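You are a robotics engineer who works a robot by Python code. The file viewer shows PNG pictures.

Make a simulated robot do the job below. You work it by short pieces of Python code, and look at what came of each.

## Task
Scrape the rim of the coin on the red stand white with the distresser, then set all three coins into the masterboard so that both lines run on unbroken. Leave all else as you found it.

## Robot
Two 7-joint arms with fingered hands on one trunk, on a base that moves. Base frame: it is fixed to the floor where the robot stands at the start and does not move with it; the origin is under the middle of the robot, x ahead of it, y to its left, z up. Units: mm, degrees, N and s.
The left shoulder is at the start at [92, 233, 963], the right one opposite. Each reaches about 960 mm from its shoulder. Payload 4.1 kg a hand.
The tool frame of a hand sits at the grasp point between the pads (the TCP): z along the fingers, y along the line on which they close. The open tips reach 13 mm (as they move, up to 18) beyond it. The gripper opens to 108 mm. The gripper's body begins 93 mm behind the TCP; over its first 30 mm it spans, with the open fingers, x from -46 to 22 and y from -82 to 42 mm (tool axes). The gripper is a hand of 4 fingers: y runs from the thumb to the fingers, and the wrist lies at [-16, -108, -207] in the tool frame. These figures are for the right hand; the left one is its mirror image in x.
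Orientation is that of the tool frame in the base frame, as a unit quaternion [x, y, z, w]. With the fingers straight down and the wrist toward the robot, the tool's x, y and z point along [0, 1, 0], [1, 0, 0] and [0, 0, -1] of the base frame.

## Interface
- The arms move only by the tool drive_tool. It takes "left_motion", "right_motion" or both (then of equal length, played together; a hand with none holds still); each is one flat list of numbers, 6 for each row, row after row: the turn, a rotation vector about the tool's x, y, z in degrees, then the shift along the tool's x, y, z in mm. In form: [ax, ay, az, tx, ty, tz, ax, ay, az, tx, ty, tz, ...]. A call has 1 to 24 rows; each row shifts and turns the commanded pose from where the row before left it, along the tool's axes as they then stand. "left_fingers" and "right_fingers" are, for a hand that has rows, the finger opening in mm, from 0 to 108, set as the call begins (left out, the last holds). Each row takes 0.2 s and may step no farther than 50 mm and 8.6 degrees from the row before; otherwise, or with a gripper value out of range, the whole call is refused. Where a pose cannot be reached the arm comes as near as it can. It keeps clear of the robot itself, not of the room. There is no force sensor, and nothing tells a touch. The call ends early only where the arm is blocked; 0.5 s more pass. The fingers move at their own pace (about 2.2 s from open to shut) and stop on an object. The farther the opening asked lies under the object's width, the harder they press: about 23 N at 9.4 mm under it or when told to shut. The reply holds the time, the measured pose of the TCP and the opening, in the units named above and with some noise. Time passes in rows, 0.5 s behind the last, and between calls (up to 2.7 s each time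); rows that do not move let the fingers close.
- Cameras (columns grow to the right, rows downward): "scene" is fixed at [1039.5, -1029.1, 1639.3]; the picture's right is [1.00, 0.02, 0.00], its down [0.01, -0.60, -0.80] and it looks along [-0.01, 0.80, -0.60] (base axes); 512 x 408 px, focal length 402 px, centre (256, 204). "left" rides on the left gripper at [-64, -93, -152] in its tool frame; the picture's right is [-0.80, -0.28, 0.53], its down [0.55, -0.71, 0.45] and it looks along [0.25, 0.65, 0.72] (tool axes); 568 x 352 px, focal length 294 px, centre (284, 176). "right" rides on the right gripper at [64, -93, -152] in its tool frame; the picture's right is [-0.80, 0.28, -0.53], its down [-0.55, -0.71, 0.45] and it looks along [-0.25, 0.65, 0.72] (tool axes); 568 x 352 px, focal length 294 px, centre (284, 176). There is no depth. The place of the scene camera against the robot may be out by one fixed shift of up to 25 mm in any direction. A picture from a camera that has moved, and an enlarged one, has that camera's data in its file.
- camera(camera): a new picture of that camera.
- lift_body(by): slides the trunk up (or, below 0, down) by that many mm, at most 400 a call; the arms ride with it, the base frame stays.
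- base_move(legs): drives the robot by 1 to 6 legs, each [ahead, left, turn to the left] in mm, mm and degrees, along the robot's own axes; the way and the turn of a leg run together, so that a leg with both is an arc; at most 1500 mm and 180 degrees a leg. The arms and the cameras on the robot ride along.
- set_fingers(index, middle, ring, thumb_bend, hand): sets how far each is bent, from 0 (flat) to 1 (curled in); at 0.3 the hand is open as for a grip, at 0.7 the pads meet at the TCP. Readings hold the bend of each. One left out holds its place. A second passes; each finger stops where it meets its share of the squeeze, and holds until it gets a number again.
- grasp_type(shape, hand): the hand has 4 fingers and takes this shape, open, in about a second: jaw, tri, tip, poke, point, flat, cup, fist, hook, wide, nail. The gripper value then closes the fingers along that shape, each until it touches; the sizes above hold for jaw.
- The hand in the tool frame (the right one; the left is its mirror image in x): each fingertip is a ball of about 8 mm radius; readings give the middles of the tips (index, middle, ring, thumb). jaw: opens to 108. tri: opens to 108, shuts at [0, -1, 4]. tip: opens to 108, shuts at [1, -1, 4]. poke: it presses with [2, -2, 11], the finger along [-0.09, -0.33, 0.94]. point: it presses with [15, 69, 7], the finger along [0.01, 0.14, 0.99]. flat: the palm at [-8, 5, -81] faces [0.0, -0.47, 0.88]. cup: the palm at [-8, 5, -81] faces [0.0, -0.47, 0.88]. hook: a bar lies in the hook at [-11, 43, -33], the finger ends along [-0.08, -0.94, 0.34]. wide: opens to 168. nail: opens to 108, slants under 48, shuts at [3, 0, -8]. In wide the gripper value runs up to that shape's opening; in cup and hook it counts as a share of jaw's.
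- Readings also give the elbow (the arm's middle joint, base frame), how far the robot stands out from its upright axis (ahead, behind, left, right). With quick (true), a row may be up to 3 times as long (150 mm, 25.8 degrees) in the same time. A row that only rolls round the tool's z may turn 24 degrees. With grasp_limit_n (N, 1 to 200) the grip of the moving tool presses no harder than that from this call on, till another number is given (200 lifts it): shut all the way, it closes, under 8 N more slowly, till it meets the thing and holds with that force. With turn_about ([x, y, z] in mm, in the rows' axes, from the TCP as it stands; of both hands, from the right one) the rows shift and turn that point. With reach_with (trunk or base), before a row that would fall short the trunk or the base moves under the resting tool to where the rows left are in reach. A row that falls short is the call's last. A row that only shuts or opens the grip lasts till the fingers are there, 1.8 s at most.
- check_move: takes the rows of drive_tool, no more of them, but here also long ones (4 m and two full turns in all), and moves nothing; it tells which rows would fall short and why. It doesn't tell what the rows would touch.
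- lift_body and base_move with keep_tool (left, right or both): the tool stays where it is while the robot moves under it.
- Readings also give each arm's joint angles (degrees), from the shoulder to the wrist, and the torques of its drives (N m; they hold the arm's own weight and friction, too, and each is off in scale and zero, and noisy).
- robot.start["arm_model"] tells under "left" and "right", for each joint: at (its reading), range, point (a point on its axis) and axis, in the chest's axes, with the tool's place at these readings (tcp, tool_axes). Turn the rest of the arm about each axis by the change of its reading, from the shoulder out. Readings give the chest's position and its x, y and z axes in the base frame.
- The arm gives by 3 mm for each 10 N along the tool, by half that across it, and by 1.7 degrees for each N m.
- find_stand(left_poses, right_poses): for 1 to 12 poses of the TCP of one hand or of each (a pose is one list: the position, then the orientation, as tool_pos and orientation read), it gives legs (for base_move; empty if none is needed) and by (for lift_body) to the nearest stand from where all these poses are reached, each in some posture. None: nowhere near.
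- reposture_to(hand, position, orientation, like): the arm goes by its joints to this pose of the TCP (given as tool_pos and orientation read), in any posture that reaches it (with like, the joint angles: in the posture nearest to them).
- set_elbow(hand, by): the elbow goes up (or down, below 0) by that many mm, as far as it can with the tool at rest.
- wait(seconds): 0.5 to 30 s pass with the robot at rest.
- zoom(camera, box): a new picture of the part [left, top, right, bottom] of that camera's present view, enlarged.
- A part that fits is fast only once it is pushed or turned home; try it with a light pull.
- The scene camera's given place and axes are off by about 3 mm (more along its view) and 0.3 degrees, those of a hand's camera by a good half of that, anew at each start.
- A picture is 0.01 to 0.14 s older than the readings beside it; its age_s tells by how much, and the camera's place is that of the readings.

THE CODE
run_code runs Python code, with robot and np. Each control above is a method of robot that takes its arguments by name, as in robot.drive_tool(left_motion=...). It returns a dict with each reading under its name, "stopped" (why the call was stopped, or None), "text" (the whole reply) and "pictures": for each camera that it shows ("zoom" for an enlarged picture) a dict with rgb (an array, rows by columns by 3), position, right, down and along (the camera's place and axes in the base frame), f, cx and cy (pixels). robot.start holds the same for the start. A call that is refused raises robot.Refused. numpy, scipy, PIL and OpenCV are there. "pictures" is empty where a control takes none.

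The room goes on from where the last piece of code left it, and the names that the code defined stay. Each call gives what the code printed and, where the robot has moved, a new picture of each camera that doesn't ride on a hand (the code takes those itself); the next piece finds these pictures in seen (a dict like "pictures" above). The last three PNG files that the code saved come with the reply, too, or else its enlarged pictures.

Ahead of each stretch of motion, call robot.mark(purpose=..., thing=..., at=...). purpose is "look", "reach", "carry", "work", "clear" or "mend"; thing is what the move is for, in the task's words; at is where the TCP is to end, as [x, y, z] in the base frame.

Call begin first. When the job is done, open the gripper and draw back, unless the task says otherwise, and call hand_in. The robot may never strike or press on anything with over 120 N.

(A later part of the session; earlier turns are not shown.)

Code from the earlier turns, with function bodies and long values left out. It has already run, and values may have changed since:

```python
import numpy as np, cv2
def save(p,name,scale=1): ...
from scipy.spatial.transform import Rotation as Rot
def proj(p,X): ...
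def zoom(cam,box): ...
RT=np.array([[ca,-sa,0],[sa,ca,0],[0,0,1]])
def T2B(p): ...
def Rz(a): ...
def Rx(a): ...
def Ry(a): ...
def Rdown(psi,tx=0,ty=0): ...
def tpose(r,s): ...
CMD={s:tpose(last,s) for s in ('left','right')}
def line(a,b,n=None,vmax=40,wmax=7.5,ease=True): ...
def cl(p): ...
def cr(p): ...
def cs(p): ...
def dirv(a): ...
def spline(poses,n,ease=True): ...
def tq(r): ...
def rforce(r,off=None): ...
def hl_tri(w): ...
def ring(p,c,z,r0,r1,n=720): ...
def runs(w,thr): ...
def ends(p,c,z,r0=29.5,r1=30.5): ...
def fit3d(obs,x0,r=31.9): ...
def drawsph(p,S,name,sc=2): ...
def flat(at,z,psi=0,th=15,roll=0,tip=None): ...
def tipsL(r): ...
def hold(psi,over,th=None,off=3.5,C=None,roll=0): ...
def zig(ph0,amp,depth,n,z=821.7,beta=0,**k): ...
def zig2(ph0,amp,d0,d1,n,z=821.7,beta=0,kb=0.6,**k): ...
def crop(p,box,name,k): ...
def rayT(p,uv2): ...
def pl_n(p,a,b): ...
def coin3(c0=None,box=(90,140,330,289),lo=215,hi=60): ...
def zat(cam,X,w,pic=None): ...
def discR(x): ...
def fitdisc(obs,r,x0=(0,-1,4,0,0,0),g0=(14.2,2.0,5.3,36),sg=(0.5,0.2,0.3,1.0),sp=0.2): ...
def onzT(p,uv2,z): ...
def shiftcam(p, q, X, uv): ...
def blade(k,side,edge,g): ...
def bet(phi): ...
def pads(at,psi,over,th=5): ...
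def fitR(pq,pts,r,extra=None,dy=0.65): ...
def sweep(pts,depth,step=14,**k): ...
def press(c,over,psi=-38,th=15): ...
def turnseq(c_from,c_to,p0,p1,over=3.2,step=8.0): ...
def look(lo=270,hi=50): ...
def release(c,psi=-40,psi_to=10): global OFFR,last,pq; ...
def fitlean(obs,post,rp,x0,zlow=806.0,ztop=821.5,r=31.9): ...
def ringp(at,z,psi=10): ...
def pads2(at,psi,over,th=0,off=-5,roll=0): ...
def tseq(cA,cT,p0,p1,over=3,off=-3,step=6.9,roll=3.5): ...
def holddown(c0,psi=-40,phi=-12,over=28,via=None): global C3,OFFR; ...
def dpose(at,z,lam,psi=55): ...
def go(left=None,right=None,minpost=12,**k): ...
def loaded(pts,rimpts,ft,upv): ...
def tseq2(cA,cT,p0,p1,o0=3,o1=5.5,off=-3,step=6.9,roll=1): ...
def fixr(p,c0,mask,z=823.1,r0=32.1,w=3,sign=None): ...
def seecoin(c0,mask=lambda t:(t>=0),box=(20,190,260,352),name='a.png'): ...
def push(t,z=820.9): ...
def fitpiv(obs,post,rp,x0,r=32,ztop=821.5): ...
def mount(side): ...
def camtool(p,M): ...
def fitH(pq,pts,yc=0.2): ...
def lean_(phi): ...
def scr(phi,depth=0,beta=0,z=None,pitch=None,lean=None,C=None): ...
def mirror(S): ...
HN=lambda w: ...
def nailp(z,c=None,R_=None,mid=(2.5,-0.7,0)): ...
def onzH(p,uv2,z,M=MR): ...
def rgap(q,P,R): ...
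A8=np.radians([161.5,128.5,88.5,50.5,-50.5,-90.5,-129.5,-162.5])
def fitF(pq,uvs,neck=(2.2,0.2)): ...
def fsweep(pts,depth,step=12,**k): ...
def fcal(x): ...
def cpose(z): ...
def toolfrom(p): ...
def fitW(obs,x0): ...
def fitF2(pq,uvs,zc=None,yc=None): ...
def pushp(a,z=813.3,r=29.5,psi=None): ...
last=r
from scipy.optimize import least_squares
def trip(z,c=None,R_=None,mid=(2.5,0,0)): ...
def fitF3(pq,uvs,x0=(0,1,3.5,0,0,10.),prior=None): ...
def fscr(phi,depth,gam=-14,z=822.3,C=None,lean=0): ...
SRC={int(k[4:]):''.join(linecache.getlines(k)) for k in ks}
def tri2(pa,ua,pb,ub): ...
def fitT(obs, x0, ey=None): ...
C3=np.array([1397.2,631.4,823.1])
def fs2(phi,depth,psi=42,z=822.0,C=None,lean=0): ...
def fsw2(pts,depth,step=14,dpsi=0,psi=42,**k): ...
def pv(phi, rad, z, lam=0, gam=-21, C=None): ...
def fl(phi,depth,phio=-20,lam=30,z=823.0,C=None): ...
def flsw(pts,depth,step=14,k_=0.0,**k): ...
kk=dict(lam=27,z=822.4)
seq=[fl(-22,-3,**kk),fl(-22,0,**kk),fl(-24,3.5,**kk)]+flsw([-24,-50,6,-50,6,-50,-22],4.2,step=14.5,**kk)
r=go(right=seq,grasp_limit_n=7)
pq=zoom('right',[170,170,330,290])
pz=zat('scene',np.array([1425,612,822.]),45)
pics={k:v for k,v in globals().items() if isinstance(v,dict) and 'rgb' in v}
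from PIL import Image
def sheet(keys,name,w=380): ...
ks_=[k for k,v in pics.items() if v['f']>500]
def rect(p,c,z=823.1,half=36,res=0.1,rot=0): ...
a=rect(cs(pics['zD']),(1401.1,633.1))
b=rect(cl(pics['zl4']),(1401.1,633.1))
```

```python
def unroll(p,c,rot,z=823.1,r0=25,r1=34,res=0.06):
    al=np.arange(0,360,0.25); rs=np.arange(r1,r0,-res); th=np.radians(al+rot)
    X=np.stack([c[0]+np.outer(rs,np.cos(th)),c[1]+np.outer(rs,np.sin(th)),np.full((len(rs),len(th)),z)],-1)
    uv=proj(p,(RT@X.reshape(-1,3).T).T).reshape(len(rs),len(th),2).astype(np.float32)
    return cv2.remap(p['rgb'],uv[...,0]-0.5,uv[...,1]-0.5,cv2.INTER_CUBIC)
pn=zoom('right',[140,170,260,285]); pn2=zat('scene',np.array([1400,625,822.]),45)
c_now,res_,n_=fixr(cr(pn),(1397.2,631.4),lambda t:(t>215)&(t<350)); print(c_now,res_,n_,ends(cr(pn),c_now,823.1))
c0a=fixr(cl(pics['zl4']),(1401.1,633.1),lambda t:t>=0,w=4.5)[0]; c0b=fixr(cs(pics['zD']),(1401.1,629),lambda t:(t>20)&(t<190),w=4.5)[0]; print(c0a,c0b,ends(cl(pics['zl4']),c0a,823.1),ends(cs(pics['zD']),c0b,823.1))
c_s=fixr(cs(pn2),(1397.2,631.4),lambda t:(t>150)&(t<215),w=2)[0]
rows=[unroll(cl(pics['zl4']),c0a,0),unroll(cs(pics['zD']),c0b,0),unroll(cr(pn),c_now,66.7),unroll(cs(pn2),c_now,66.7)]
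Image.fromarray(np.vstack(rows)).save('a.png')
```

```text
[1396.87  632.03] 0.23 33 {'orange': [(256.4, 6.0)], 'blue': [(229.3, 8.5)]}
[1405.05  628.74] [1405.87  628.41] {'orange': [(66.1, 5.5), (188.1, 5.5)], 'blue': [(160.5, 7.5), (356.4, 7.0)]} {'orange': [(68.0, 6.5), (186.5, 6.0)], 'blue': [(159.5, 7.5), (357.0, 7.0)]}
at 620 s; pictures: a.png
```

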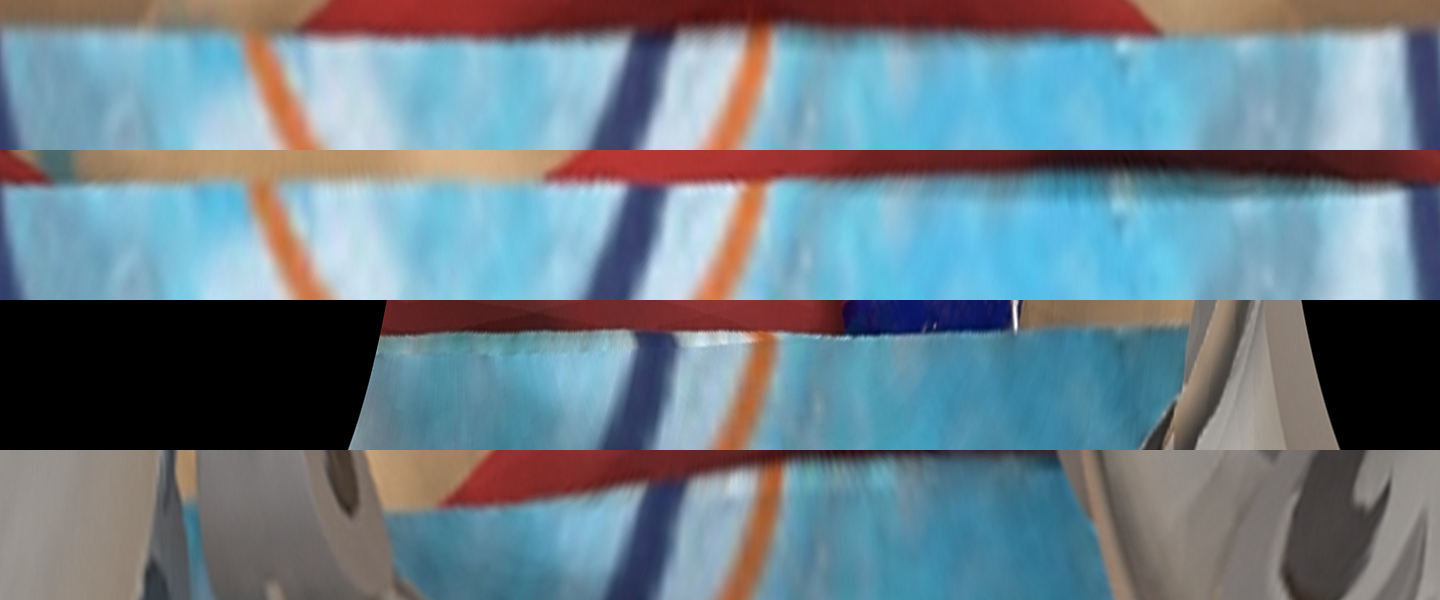

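```python
def two_(keys,name):
    ims=[np.array(Image.fromarray(pics[k]['rgb']).resize((760,471),Image.LANCZOS)) for k in keys]
    while len(ims)%2: ims.append(np.zeros_like(ims[0]))
    Image.fromarray(np.vstack([np.hstack(ims[i:i+2]) for i in range(0,len(ims),2)])).save(name)
two_(['z1b','z2b','z1c','z2c'],'a.png'); two_(['zn','z3','pk','zr'],'b.png'); two_(['qL_','qR_','pq0','pz3'],'c.png')
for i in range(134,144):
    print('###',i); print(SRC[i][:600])
```

```text
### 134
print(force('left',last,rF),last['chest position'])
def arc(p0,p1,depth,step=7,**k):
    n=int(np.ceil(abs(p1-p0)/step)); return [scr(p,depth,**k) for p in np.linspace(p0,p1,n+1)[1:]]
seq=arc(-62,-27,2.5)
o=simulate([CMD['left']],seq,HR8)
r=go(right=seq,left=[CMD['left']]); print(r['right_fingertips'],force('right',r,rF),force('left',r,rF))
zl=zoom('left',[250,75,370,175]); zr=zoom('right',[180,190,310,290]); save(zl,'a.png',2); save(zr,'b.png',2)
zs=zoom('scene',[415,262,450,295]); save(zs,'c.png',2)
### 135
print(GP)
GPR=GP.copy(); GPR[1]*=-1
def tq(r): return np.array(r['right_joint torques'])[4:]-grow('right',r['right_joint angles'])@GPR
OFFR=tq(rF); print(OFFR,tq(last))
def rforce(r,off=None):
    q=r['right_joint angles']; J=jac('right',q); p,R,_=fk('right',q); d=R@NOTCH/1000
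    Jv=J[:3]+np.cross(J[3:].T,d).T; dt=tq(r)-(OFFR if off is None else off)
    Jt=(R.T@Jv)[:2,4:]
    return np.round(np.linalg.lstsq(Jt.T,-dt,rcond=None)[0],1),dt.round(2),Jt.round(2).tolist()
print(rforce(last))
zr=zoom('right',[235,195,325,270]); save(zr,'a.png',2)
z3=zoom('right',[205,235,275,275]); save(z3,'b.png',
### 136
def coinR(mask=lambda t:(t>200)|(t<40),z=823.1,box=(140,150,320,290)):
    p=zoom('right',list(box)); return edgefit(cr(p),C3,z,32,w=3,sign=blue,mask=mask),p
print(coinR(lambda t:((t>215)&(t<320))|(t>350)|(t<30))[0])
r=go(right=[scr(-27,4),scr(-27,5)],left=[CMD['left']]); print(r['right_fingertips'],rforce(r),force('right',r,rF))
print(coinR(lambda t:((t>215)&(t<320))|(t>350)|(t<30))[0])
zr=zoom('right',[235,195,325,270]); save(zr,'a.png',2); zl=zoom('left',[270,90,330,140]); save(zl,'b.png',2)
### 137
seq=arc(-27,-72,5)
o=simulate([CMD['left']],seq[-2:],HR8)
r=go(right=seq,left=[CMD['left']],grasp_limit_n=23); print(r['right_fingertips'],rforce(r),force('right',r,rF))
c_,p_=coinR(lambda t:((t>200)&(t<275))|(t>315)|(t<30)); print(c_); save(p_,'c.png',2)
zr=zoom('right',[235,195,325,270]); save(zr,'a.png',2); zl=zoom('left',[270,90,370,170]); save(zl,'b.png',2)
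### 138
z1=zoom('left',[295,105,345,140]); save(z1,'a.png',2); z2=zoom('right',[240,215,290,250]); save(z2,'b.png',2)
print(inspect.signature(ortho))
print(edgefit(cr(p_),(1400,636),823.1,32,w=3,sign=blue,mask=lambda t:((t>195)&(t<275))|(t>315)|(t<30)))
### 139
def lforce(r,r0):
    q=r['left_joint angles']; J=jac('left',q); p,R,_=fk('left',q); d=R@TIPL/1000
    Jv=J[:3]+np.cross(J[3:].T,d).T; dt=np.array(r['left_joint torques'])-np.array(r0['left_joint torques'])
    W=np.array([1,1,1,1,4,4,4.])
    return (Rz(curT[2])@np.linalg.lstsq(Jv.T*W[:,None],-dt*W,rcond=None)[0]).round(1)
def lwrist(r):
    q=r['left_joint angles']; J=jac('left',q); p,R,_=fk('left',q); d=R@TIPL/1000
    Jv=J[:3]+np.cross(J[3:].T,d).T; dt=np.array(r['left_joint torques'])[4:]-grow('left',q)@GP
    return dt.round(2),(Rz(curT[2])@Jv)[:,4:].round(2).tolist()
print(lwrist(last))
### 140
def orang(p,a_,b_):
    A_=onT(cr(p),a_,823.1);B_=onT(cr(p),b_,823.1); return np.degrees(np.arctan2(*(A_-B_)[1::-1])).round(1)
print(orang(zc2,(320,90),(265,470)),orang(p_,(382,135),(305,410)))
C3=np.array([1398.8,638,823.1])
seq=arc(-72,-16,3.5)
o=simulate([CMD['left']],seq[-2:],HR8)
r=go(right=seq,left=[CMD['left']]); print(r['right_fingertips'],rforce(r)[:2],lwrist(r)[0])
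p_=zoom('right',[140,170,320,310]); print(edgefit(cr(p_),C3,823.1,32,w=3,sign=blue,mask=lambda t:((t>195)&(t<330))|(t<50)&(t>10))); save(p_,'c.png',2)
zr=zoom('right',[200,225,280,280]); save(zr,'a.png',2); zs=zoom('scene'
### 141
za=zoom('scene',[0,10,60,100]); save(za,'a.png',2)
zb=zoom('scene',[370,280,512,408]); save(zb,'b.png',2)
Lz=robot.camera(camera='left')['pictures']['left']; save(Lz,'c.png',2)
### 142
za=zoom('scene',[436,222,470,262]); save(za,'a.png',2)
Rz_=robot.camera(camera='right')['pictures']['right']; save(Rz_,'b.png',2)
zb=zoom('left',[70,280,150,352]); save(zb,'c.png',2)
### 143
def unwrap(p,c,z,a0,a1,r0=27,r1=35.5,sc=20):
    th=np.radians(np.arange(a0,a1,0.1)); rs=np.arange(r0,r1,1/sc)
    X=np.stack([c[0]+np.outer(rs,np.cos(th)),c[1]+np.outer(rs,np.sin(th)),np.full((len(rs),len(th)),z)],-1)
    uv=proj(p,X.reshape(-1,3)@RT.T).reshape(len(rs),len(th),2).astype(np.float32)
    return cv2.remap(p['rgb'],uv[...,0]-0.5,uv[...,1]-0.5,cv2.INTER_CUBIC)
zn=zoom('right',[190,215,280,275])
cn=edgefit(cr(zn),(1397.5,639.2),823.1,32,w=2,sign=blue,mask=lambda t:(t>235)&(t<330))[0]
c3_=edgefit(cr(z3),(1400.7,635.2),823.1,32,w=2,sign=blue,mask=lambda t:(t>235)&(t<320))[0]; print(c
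at 620 s; pictures: a.png, b.png, c.png
```

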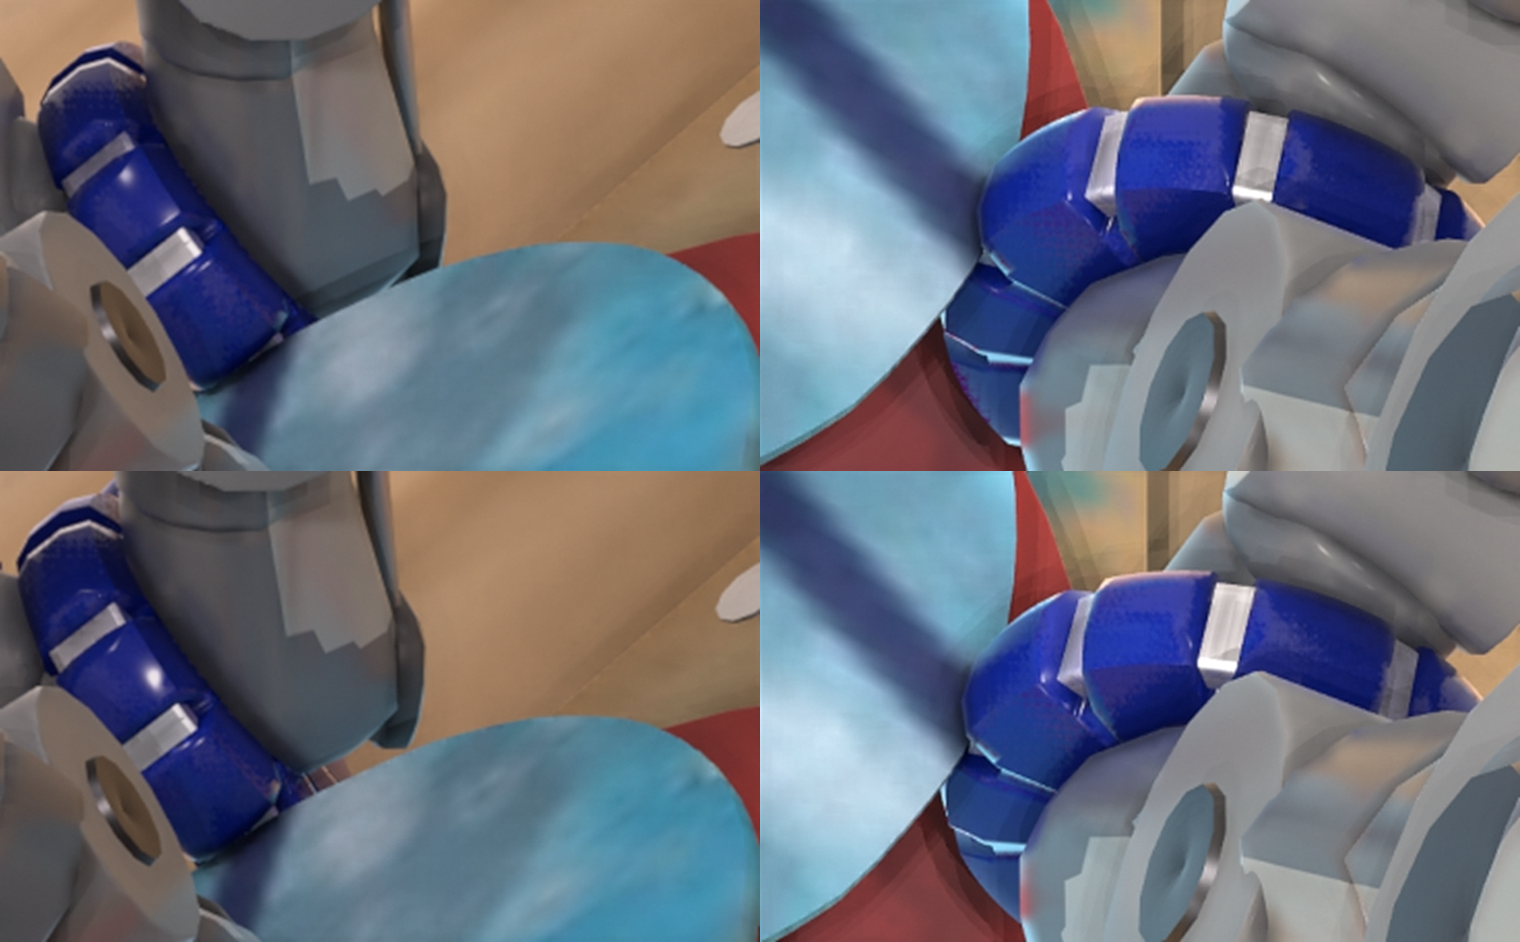

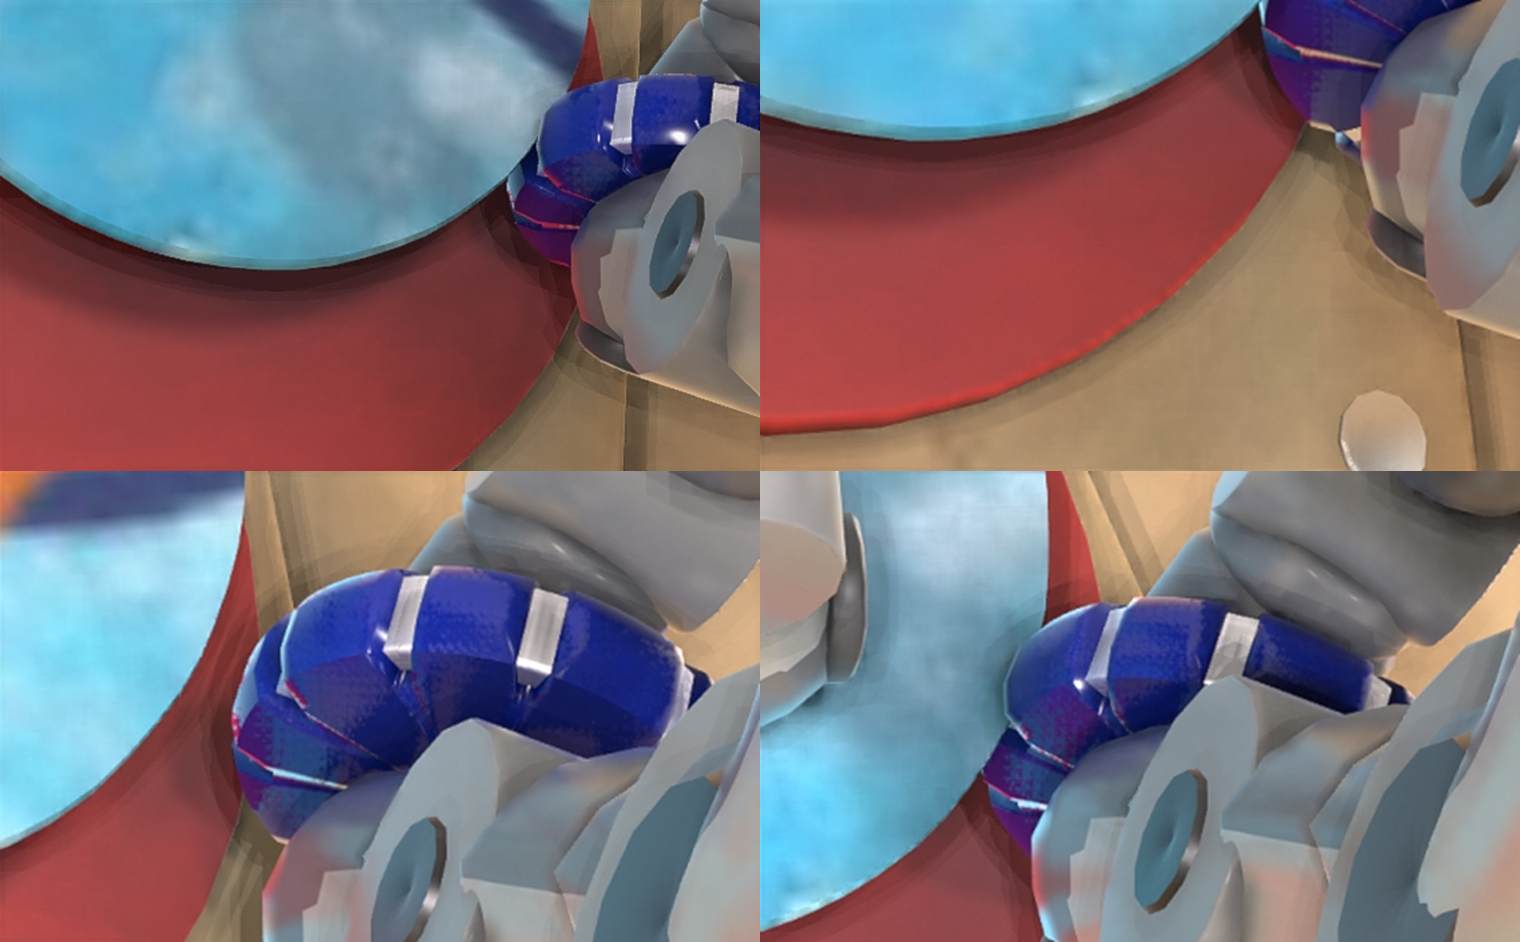

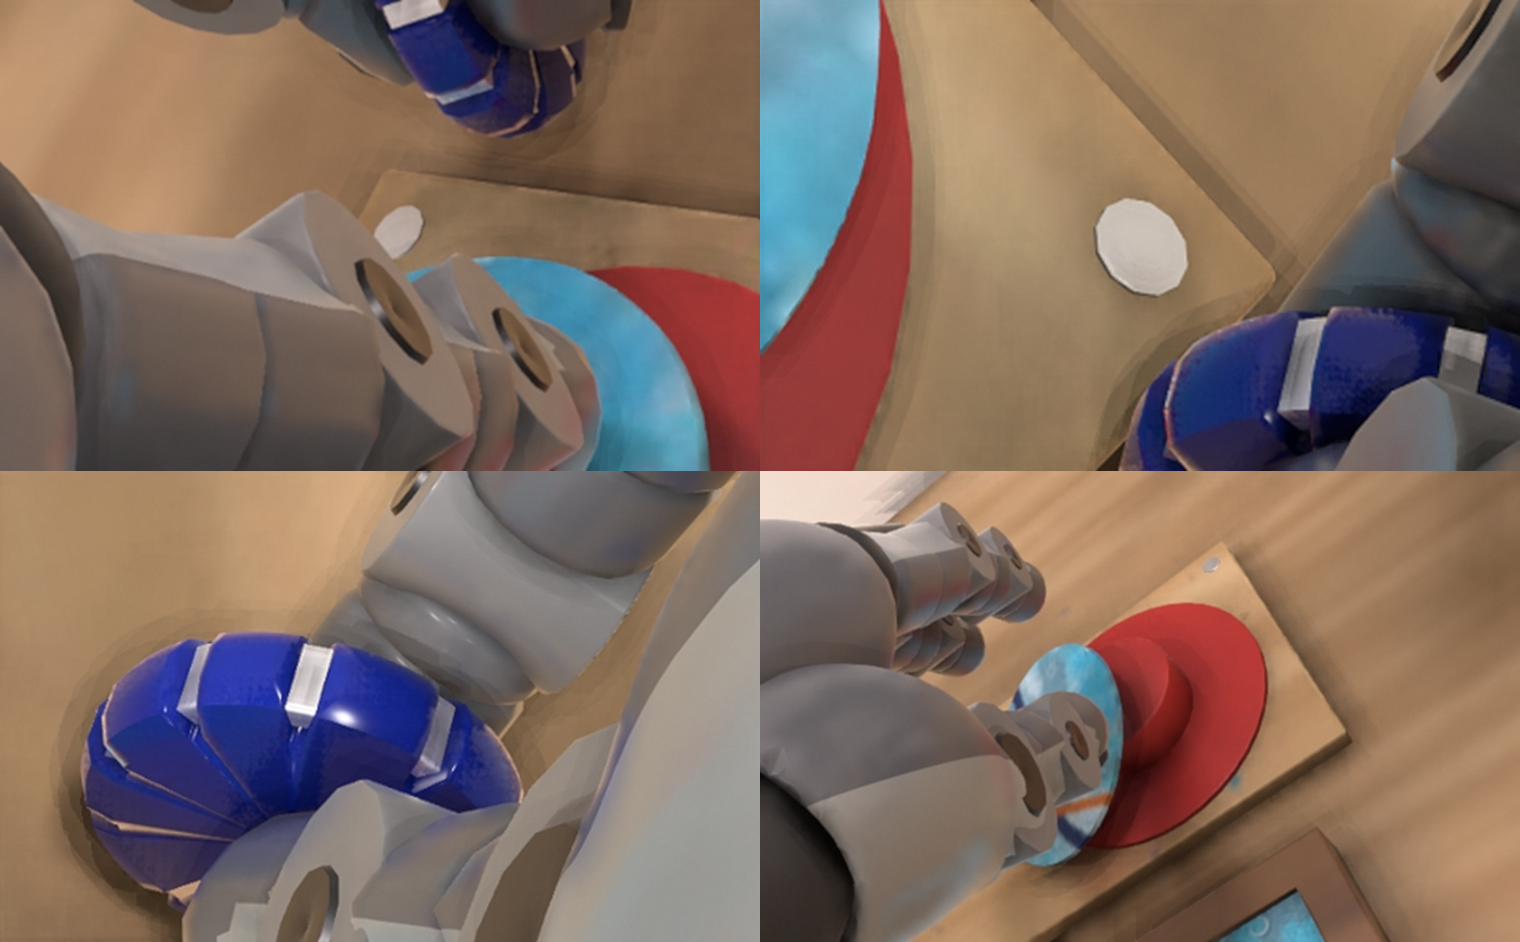

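```python
pq=zoom('right',[205,225,285,295]); save(pq,'a.png',2)
pz=zat('scene',np.array([1440,590,812.]),30); save(pz,'b.png',2)
```

```text
at 620 s; pictures: a.png, b.png
```

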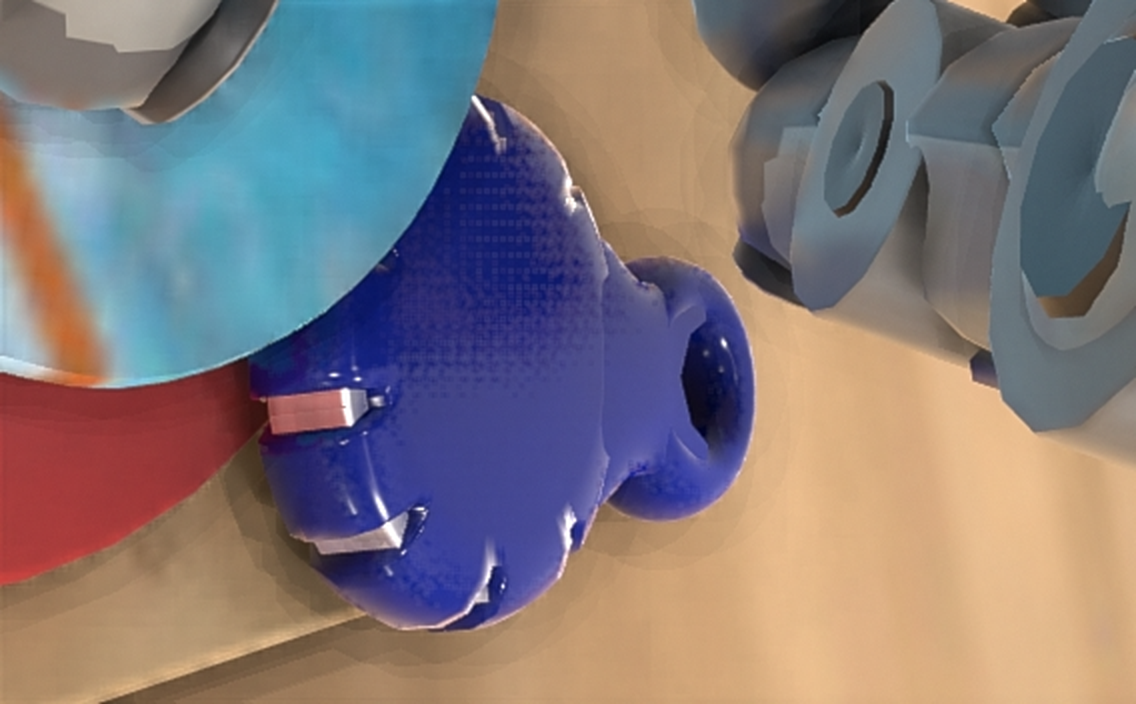

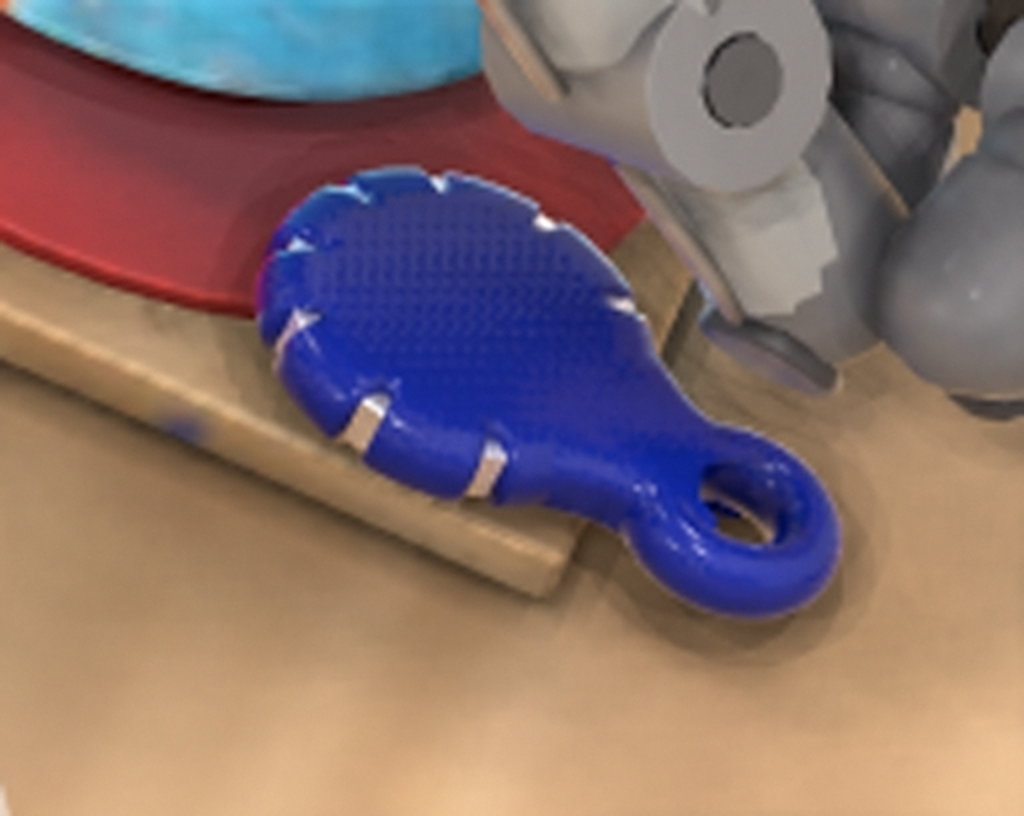

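```python
def fitWT(obs,x0):
    # pose in T: centre, yaw of the front, pitch up, roll
    def Rm(x): return Rz(x[3])@Ry(-x[4])@Rx(x[5])
    def pts(x):
        L=np.c_[-13.1*np.cos(A8),-13.1*np.sin(A8),np.full(8,2.9)]; L=np.vstack([L,[-24.3,0,2.0]])
        return (RT@(x[:3]+L@Rm(x).T).T).T
    def f(x):
        X=pts(x); o=[]
        for p,uvs in obs:
            for i,u in enumerate(uvs):
                if u is not None: o+=list((proj(p,X[i])*2-np.array(u))/2*np.linalg.norm(X[i]-p['position'])/p['f']/0.25)
        return np.array(o)
    s=least_squares(f,x0,loss='soft_l1'); print(s.x.round(1),'res',np.abs(s.fun).max().round(1),np.median(np.abs(s.fun)).round(1)); return s.x
x=fitWT([(cr(pq),[None,None,(492,125),(570,197),(567,522),(487,588),(402,530),(355,408),None]),(cs(pz),[(360,190),(440,184),(545,222),(620,303),(495,448),(375,403),(303,319),(298,245),(742,503)])],[1436,597,810,155,3,0.])
x=fitWT([(cs(pz),[(360,190),(440,184),(545,222),(620,303),(495,448),(375,403),(303,319),(298,245),(742,503)])],x)
print(onzT(cs(pz),(556,556),806))
```

```text
[1432.   598.4  810.8  168.4    3.8   -3.8] res 4.7 0.7
[1432.2  596.1  813.2  167.6    3.1   -4.5] res 3.4 0.5
[1445.42  584.62  806.  ]
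at 620 s; pictures: none, as the robot has not moved
```

```python
tips=np.array(last['right_fingertips'])[[0,1,3]]; print(tips)
nrm=np.cross(tips[1]-tips[0],tips[2]-tips[0]); nrm*=np.sign(nrm[2])/np.linalg.norm(nrm); print(nrm)
Mid=(tips[0]+tips[1])/2
Rt=Rot.from_rotvec(np.array([0,1,0])*np.arctan2(tips[0,2]-tips[1,2],tips[0,0]-tips[1,0])).as_matrix()
def topp(c,psi,zb,back=4.0):
    R_=Rdown(psi)@Rt; m=np.r_[c[:2],zb]-back*dirv(psi+80)
    return m-R_@Mid,R_
cA=np.array([1432.0,598.2]); cB=np.array([1439.2,591.3])
pA=topp(cA,72,820.6); print((pA[0]+tips@pA[1].T).round(1), np.linalg.norm((pA[0]+tips@pA[1].T)[:,:2]-C3[:2],axis=1))
HR20=mirror(hl_tri(2))
seq=spline([CMD['right'],(topp(cA+[8,-4],62,834)[0],pv(-9,60,820,12)[1]),topp(cA,72,826.5)],6)
robot.mark(purpose='mend',thing='distresser',at=list(T2B(topp(cB,39,819.5)[0])))
r=go(right=seq); P,R=tpose(r,'right'); tips=np.array(r['right_fingertips'])[[0,1,3]]; print(tips,(P+tips@R.T).round(1))
pq=zoom('right',[200,190,330,290]); save(pq,'a.png',2)
```

```text
[[ 9.3  6.5  4. ]
 [-9.7  1.6  2.7]
 [ 2.1 -4.3  2. ]]
[-0.02 -0.17  0.99]
[[1427.2  601.6  820.6]
 [1443.8  591.   820.6]
 [1430.9  589.1  822.1]] [42.31 61.67 54.09]
least gap hands 28.0 right to wall/poster 122.0 34.0 right elbow z 1092.0
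{'time': 622.0, 'stopped': None}
left T [1308.5   696.55  826.9 ] psi -39.9 z [-12.1  12.4 -98.5] w 103.9 q [ 27.  15. -20. 104.  41. -97. -28.] elbow [951. 718. 913.]
right T [1434.01  594.61  831.8 ] psi 71.7 z [ -6.5   1.7 -99.8] w 0.0 q [ 68.  40. -91.  97.  48. -35.  47.] elbow [1398.  162. 1151.]
right err [-0.29  2.15  1.94] [-0.25  0.01 -0.26]
[[ 9.3  6.5  4. ]
 [-9.7  1.6  2.7]
 [ 2.1 -4.3  2. ]] [[1427.   603.8  828.4]
 [1443.5  593.1  828.4]
 [1430.5  591.2  830. ]]
at 622 s; pictures: scene, a.png
```

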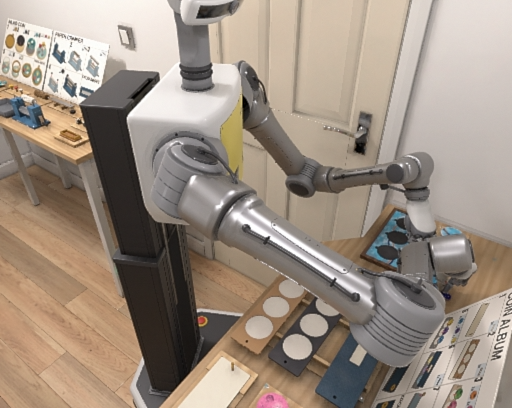

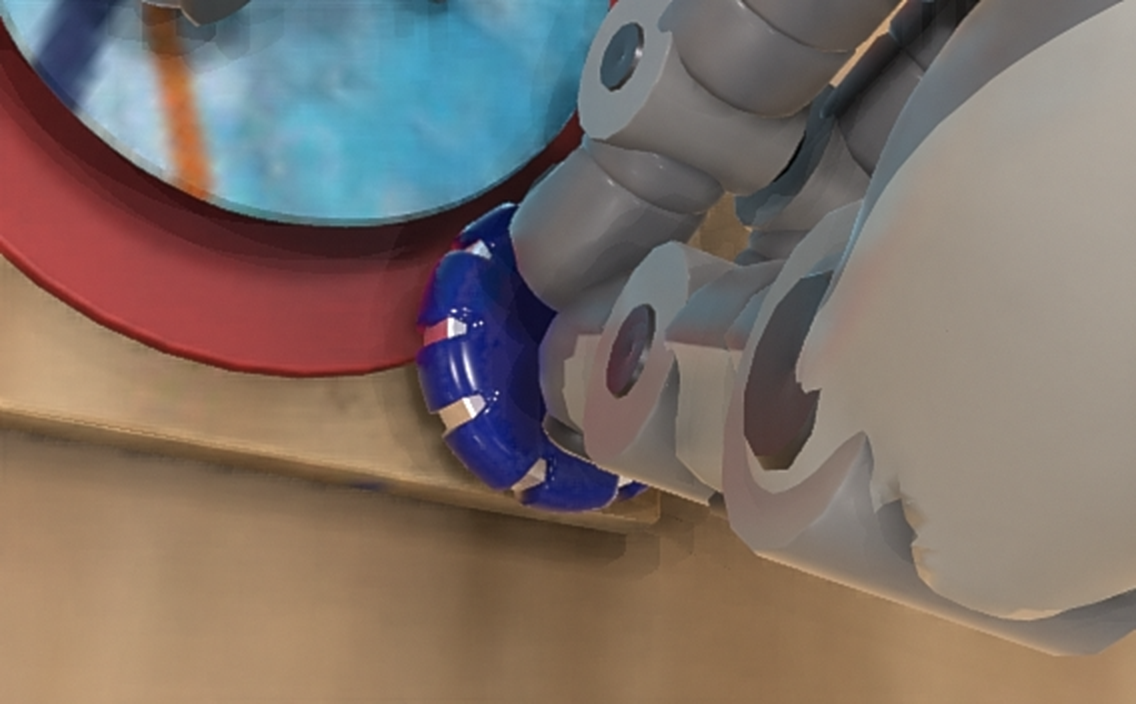

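```python
off=np.array([0.2,-1.6,-1.2]); o_=lambda p:(p[0]+off,p[1])
a=o_(topp(cA,72,820.4)); b=o_(topp(cB,39,819.2)); up=o_(topp(cB,37,827))
seq=line(CMD['right'],a,n=2)+line(a,b,n=5)+[b]+[up]
r=go(right=seq); P,R=tpose(r,'right'); print((P+np.array(r['right_fingertips'])[[0,1,3]]@R.T).round(1))
pq=zoom('right',[225,205,335,290]); save(pq,'a.png',2)
pz=zat('scene',np.array([1442,590,812.]),32); save(pz,'b.png',2)
```

```text
least gap hands 26.0 right to wall/poster 120.0 31.0 right elbow z 1085.0
{'time': 624.3, 'stopped': None}
left T [1308.87  697.77  826.7 ] psi -39.8 z [-12.3  12.3 -98.5] w 103.9 q [ 27.  15. -20. 104.  41. -97. -27.] elbow [951. 718. 913.]
right T [1438.74  586.33  830.4 ] psi 36.8 z [ -3.8   5.3 -99.8] w 0.0 q [ 59.  36. -81. 101.  27. -64.  83.] elbow [1377.  162. 1084.]
right err [0.74 2.65 1.24] [-0.1  -0.17 -0.15]
[[1438.2  597.9  827. ]
 [1445.7  579.7  827.1]
 [1434.6  585.2  828.2]]
at 624 s; pictures: scene, a.png, b.png
```

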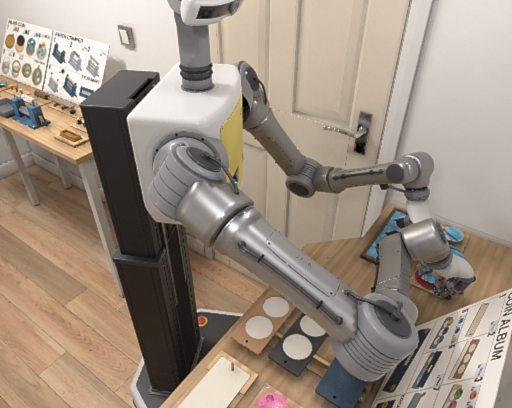

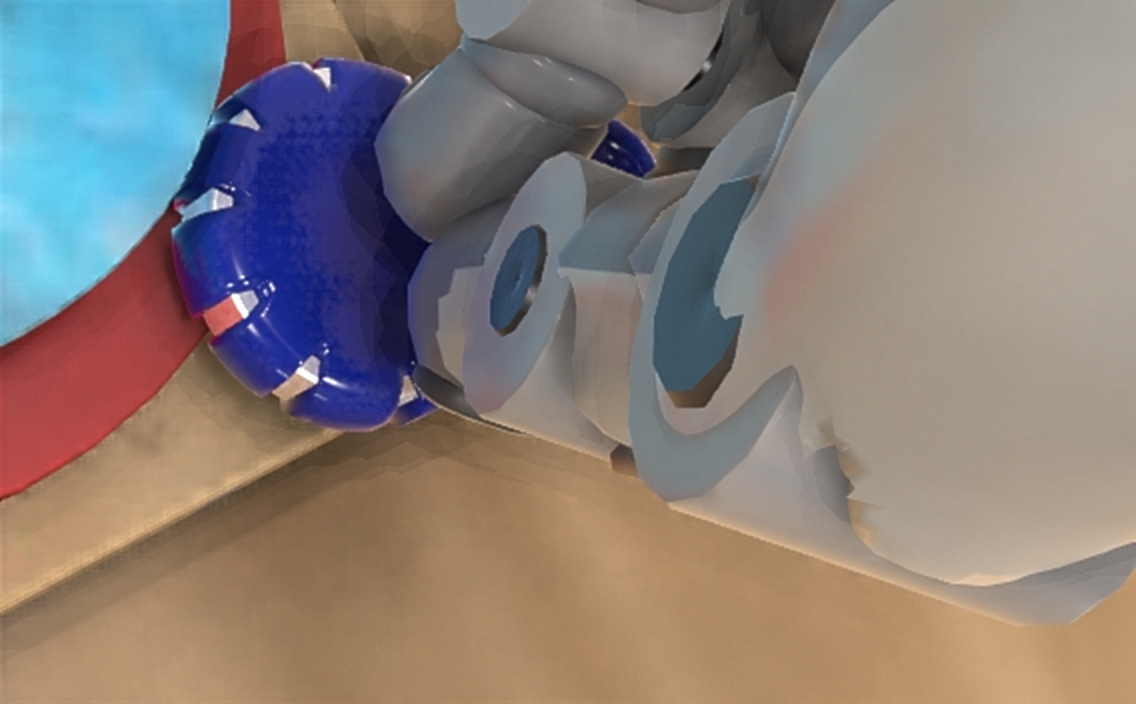

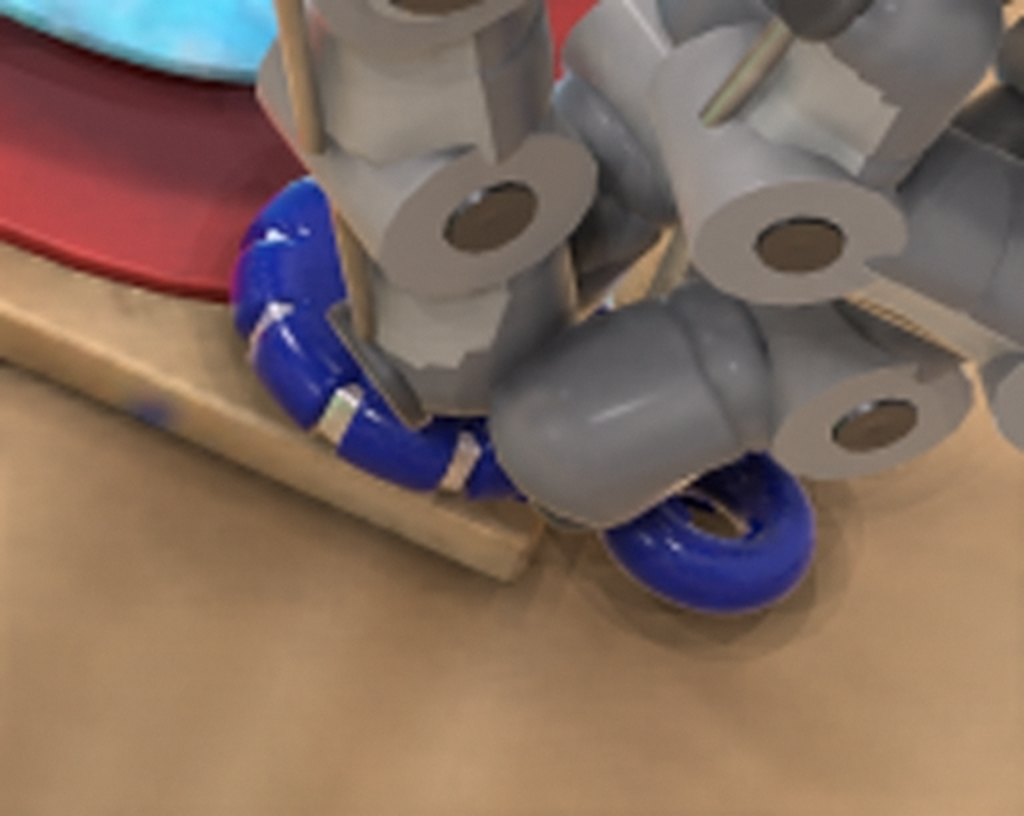

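```python
x=fitWT([(cr(pq),[(248,119),(323,76),None,None,(408,387),(310,370),(246,302),(221,199),None]),(cs(pz),[None,None,None,None,(468,440),(346,393),(277,312),(272,236),(722,497)])],[1433,597,810,165,3,0.])
print(onzT(cs(pz),(522,540),806))
```

```text
[1434.3  602.5  813.   161.9    9.6  -48.8] res 31.6 2.7
[1445.29  584.52  806.  ]
at 624 s; pictures: none, as the robot has not moved
```

```python
Bp=np.array([onzT(cr(pq),e,813.8) for e in [(323,76),(248,119),(221,199),(246,302),(310,370),(408,387)]])
s=least_squares(lambda c:np.linalg.norm(Bp[:,:2]-c[:2],axis=1)-13.1,[1433,597]); print(s.x.round(1),s.fun.round(1),np.degrees(np.arctan2(*(Bp[:,:2]-s.x).T[::-1])).round())
x=fitWT([(cr(pq),[(248,119),(323,76),None,None,None,(408,387),(310,370),(246,302),None]),(cs(pz),[None,None,None,None,(468,440),(346,393),(277,312),(272,236),(722,497)])],[1433,597,810,165,3,0.]) if False else None
x=fitWT([(cr(pq),[(221,199),(248,119),(323,76),None,None,(408,387),(310,370),(246,302),None]),(cs(pz),[None,None,None,None,(468,440),(346,393),(277,312),(272,236),(722,497)])],[1433,597,810,165,3,0.])
x=fitWT([(cr(pq),[(248,119),(323,76),None,None,(408,387),(310,370),(246,302),(221,199),None])],[1433,597,810,165,3,0.])
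x=fitWT([(cr(pq),[(221,199),(248,119),(323,76),None,None,(408,387),(310,370),(246,302),None])],[1433,597,810,165,3,0.])
```

```text
[1433.5  597.6] [ 0.3  0.2 -0.2 -0.1  0.3  0.2] [  77.  113.  146. -175. -143. -107.]
[1432.8  597.9  811.1  167.7    4.1   -4.9] res 3.2 0.5
[1433.9  598.4  808.8  131.9    8.8   -3.5] res 2.4 0.9
[1431.8  597.8  812.2  168.     7.7   -3.5] res 0.5 0.3
at 624 s; pictures: none, as the robot has not moved
```

```python
E=np.array([1456.5,592.7]); off=np.array([0.2,-1.8,-1.2])
def eye(E,psi,z): R_=Rdown(psi); return np.r_[E,z]-R_@np.array([0.0,1.0,0])+off,R_
HR20=mirror(hl_tri(30))
seq=spline([CMD['right'],eye(E+[-4,-2],55,830),eye(E,68,823),eye(E,68,814.4)],8)
robot.mark(purpose='mend',thing='distresser',at=list(T2B(seq[-1][0])))
r=go(right=seq,rf=30,grasp_limit_n=200); P,R=tpose(r,'right'); print((P+np.array(r['right_fingertips'])[[0,1,3]]@R.T).round(1),(R.T@(np.r_[E,809.3]-P)).round(1))
pq=zoom('right',[200,190,330,290]); save(pq,'a.png',2)
```

```text
least gap hands 40.0 right to wall/poster 106.0 29.0 right elbow z 1090.0
{'time': 626.3, 'stopped': None}
left T [1309.07  697.31  826.4 ] psi -39.8 z [-12.4  12.4 -98.4] w 103.9 q [ 27.  15. -20. 104.  41. -97. -27.] elbow [951. 718. 913.]
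right T [1456.46  590.38  813.5 ] psi 67.9 z [   0.2    0.  -100. ] w 28.1 q [ 65.  38. -89.  94.  42. -39.  50.] elbow [1391.  160. 1131.]
right err [0.13 0.41 0.3 ] [ 0.01 -0.11 -0.12]
[[1456.5  615.7  808. ]
 [1474.6  607.5  810.2]
 [1449.   568.6  811. ]] [0.8 2.2 4.2]
at 626 s; pictures: scene, a.png
```

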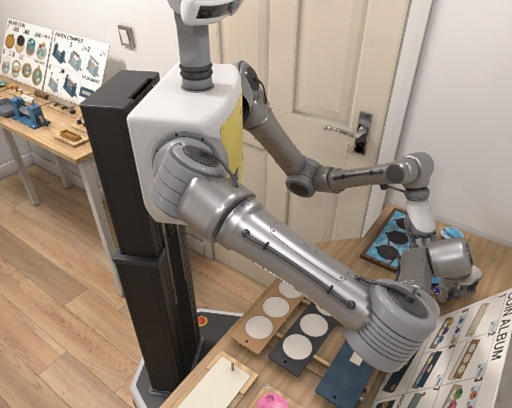

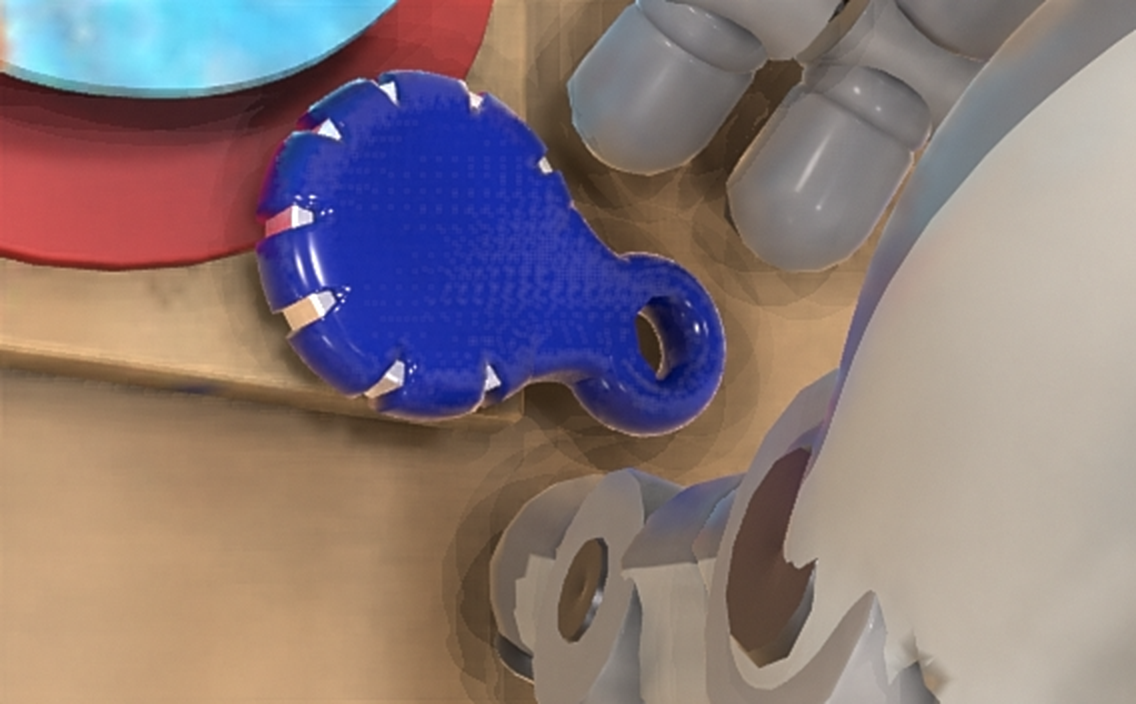

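```python
x=fitWT([(cr(pq),[(330,128),(390,92),(476,100),(545,165),(491,377),(396,373),(323,302),(303,216),(660,338)])],[1433,597,810,165,3,0.])
P0,R0=CMD['right']; g=(P0+R0@np.array([0,1.5,0])+np.array([0,0,0.8]),R0)
r=go(right=[g],quiet=True)
r=go(right=[g],rf=0,grasp_limit_n=3); P,R=tpose(r,'right'); print(r['right_fingertips'],(P+np.array(r['right_fingertips'])[[0,1,3]]@R.T).round(1))
pq=zoom('right',[200,190,330,290]); save(pq,'a.png',2)
```

```text
[1430.8  598.6  811.   167.5    4.5   -3.5] res 1.2 0.4
right err [0.45 1.8  0.  ] [ 0.01 -0.11 -0.06]
{'time': 628.1, 'stopped': None}
left T [1308.71  697.66  826.5 ] psi -39.8 z [-12.3  12.3 -98.5] w 103.9 q [ 27.  15. -20. 104.  41. -97. -28.] elbow [951. 718. 913.]
right T [1457.36  593.3   814.1 ] psi 67.9 z [   0.2    0.  -100. ] w 7.7 q [ 65.  38. -88.  93.  42. -39.  50.] elbow [1394.  164. 1128.]
right err [0.47 1.94 0.1 ] [ 0.01 -0.11 -0.06]
[[9.2, 10.7, 4.4], [-10.0, 8.9, 4.5], [-26.3, -7.4, -59.7], [-0.3, -15.8, 2.8]] [[1452.9  606.7  809.7]
 [1470.   597.8  809.6]
 [1451.7  578.5  811.3]]
at 628 s; pictures: scene, a.png
```

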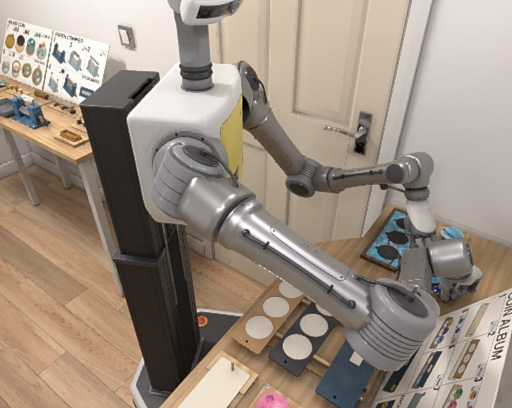

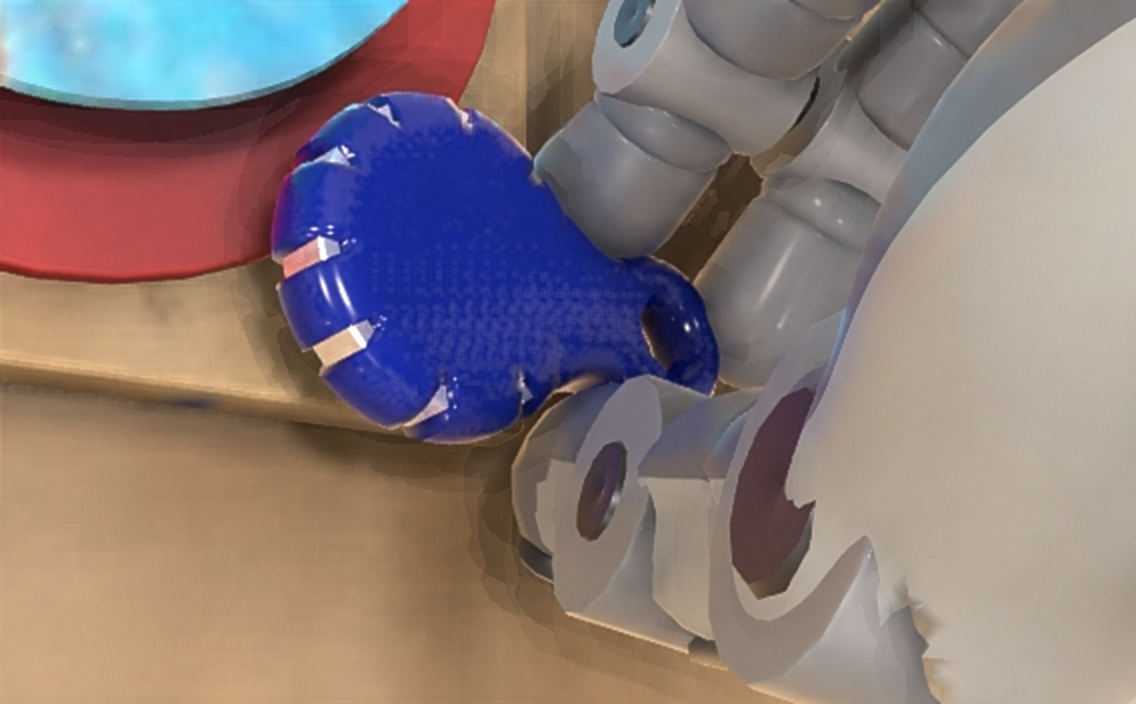

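```python
x=fitWT([(cr(pq),[(338,155),(388,114),(467,119),(538,178),(523,388),(440,400),(361,335),(328,248),(662,328)])],[1432,597,812,168,12,0.])
P,R=tpose(last,'right')
dpsi=135-x[3]
# where the disc centre will be once it lies flat: keep the eyelet, drop the pitch
Ew=x[:3]-24.3*(Rz(x[3])@Ry(-x[4]))[:,0]; cflat=Ew[:2]+24.3*dirv(x[3])[:2]; print(Ew,cflat,dpsi)
cB=np.array([1439.0,591.6]); Rd=Rz(dpsi)
P0,R0=CMD['right']; Pn=np.r_[cB,0]+Rd@(P0-np.r_[cflat,0]); Pn[2]=P0[2]
g=(Pn+np.array([0,0.5,0]),Rd@R0); print(g[0])
HR20=mirror(hl_tri(10))
r=go(right=line(CMD['right'],g,n=6)); print(r['right_fingertips'])
pq=zoom('right',[200,190,330,290]); save(pq,'a.png',2)
```

```text
[1432.3  597.2  812.4  174.7    9.8    2.2] res 2.0 0.3
[1456.17  595.04  808.26] [1431.97  597.28] -39.713016589346665
[1454.39  571.63  814.  ]
least gap hands 42.0 right to wall/poster 105.0 37.0 right elbow z 1072.0
{'time': 629.8, 'stopped': None}
left T [1308.9   697.55  826.3 ] psi -39.8 z [-12.4  12.4 -98.4] w 103.9 q [ 27.  15. -20. 104.  41. -98. -27.] elbow [951. 718. 913.]
right T [1453.11  572.3   814.  ] psi 28.0 z [  -0.2    0.  -100. ] w 4.5 q [ 58.  33. -81.  98.  25. -71.  88.] elbow [1372.  172. 1073.]
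right err [-1.28  0.67  0.  ] [ 0.03  0.11 -0.27]
[[9.4, 10.6, 5.2], [-10.1, 8.7, 4.4], [-27.2, -6.5, -64.4], [0.5, -12.6, 2.5]]
at 630 s; pictures: scene, a.png
```

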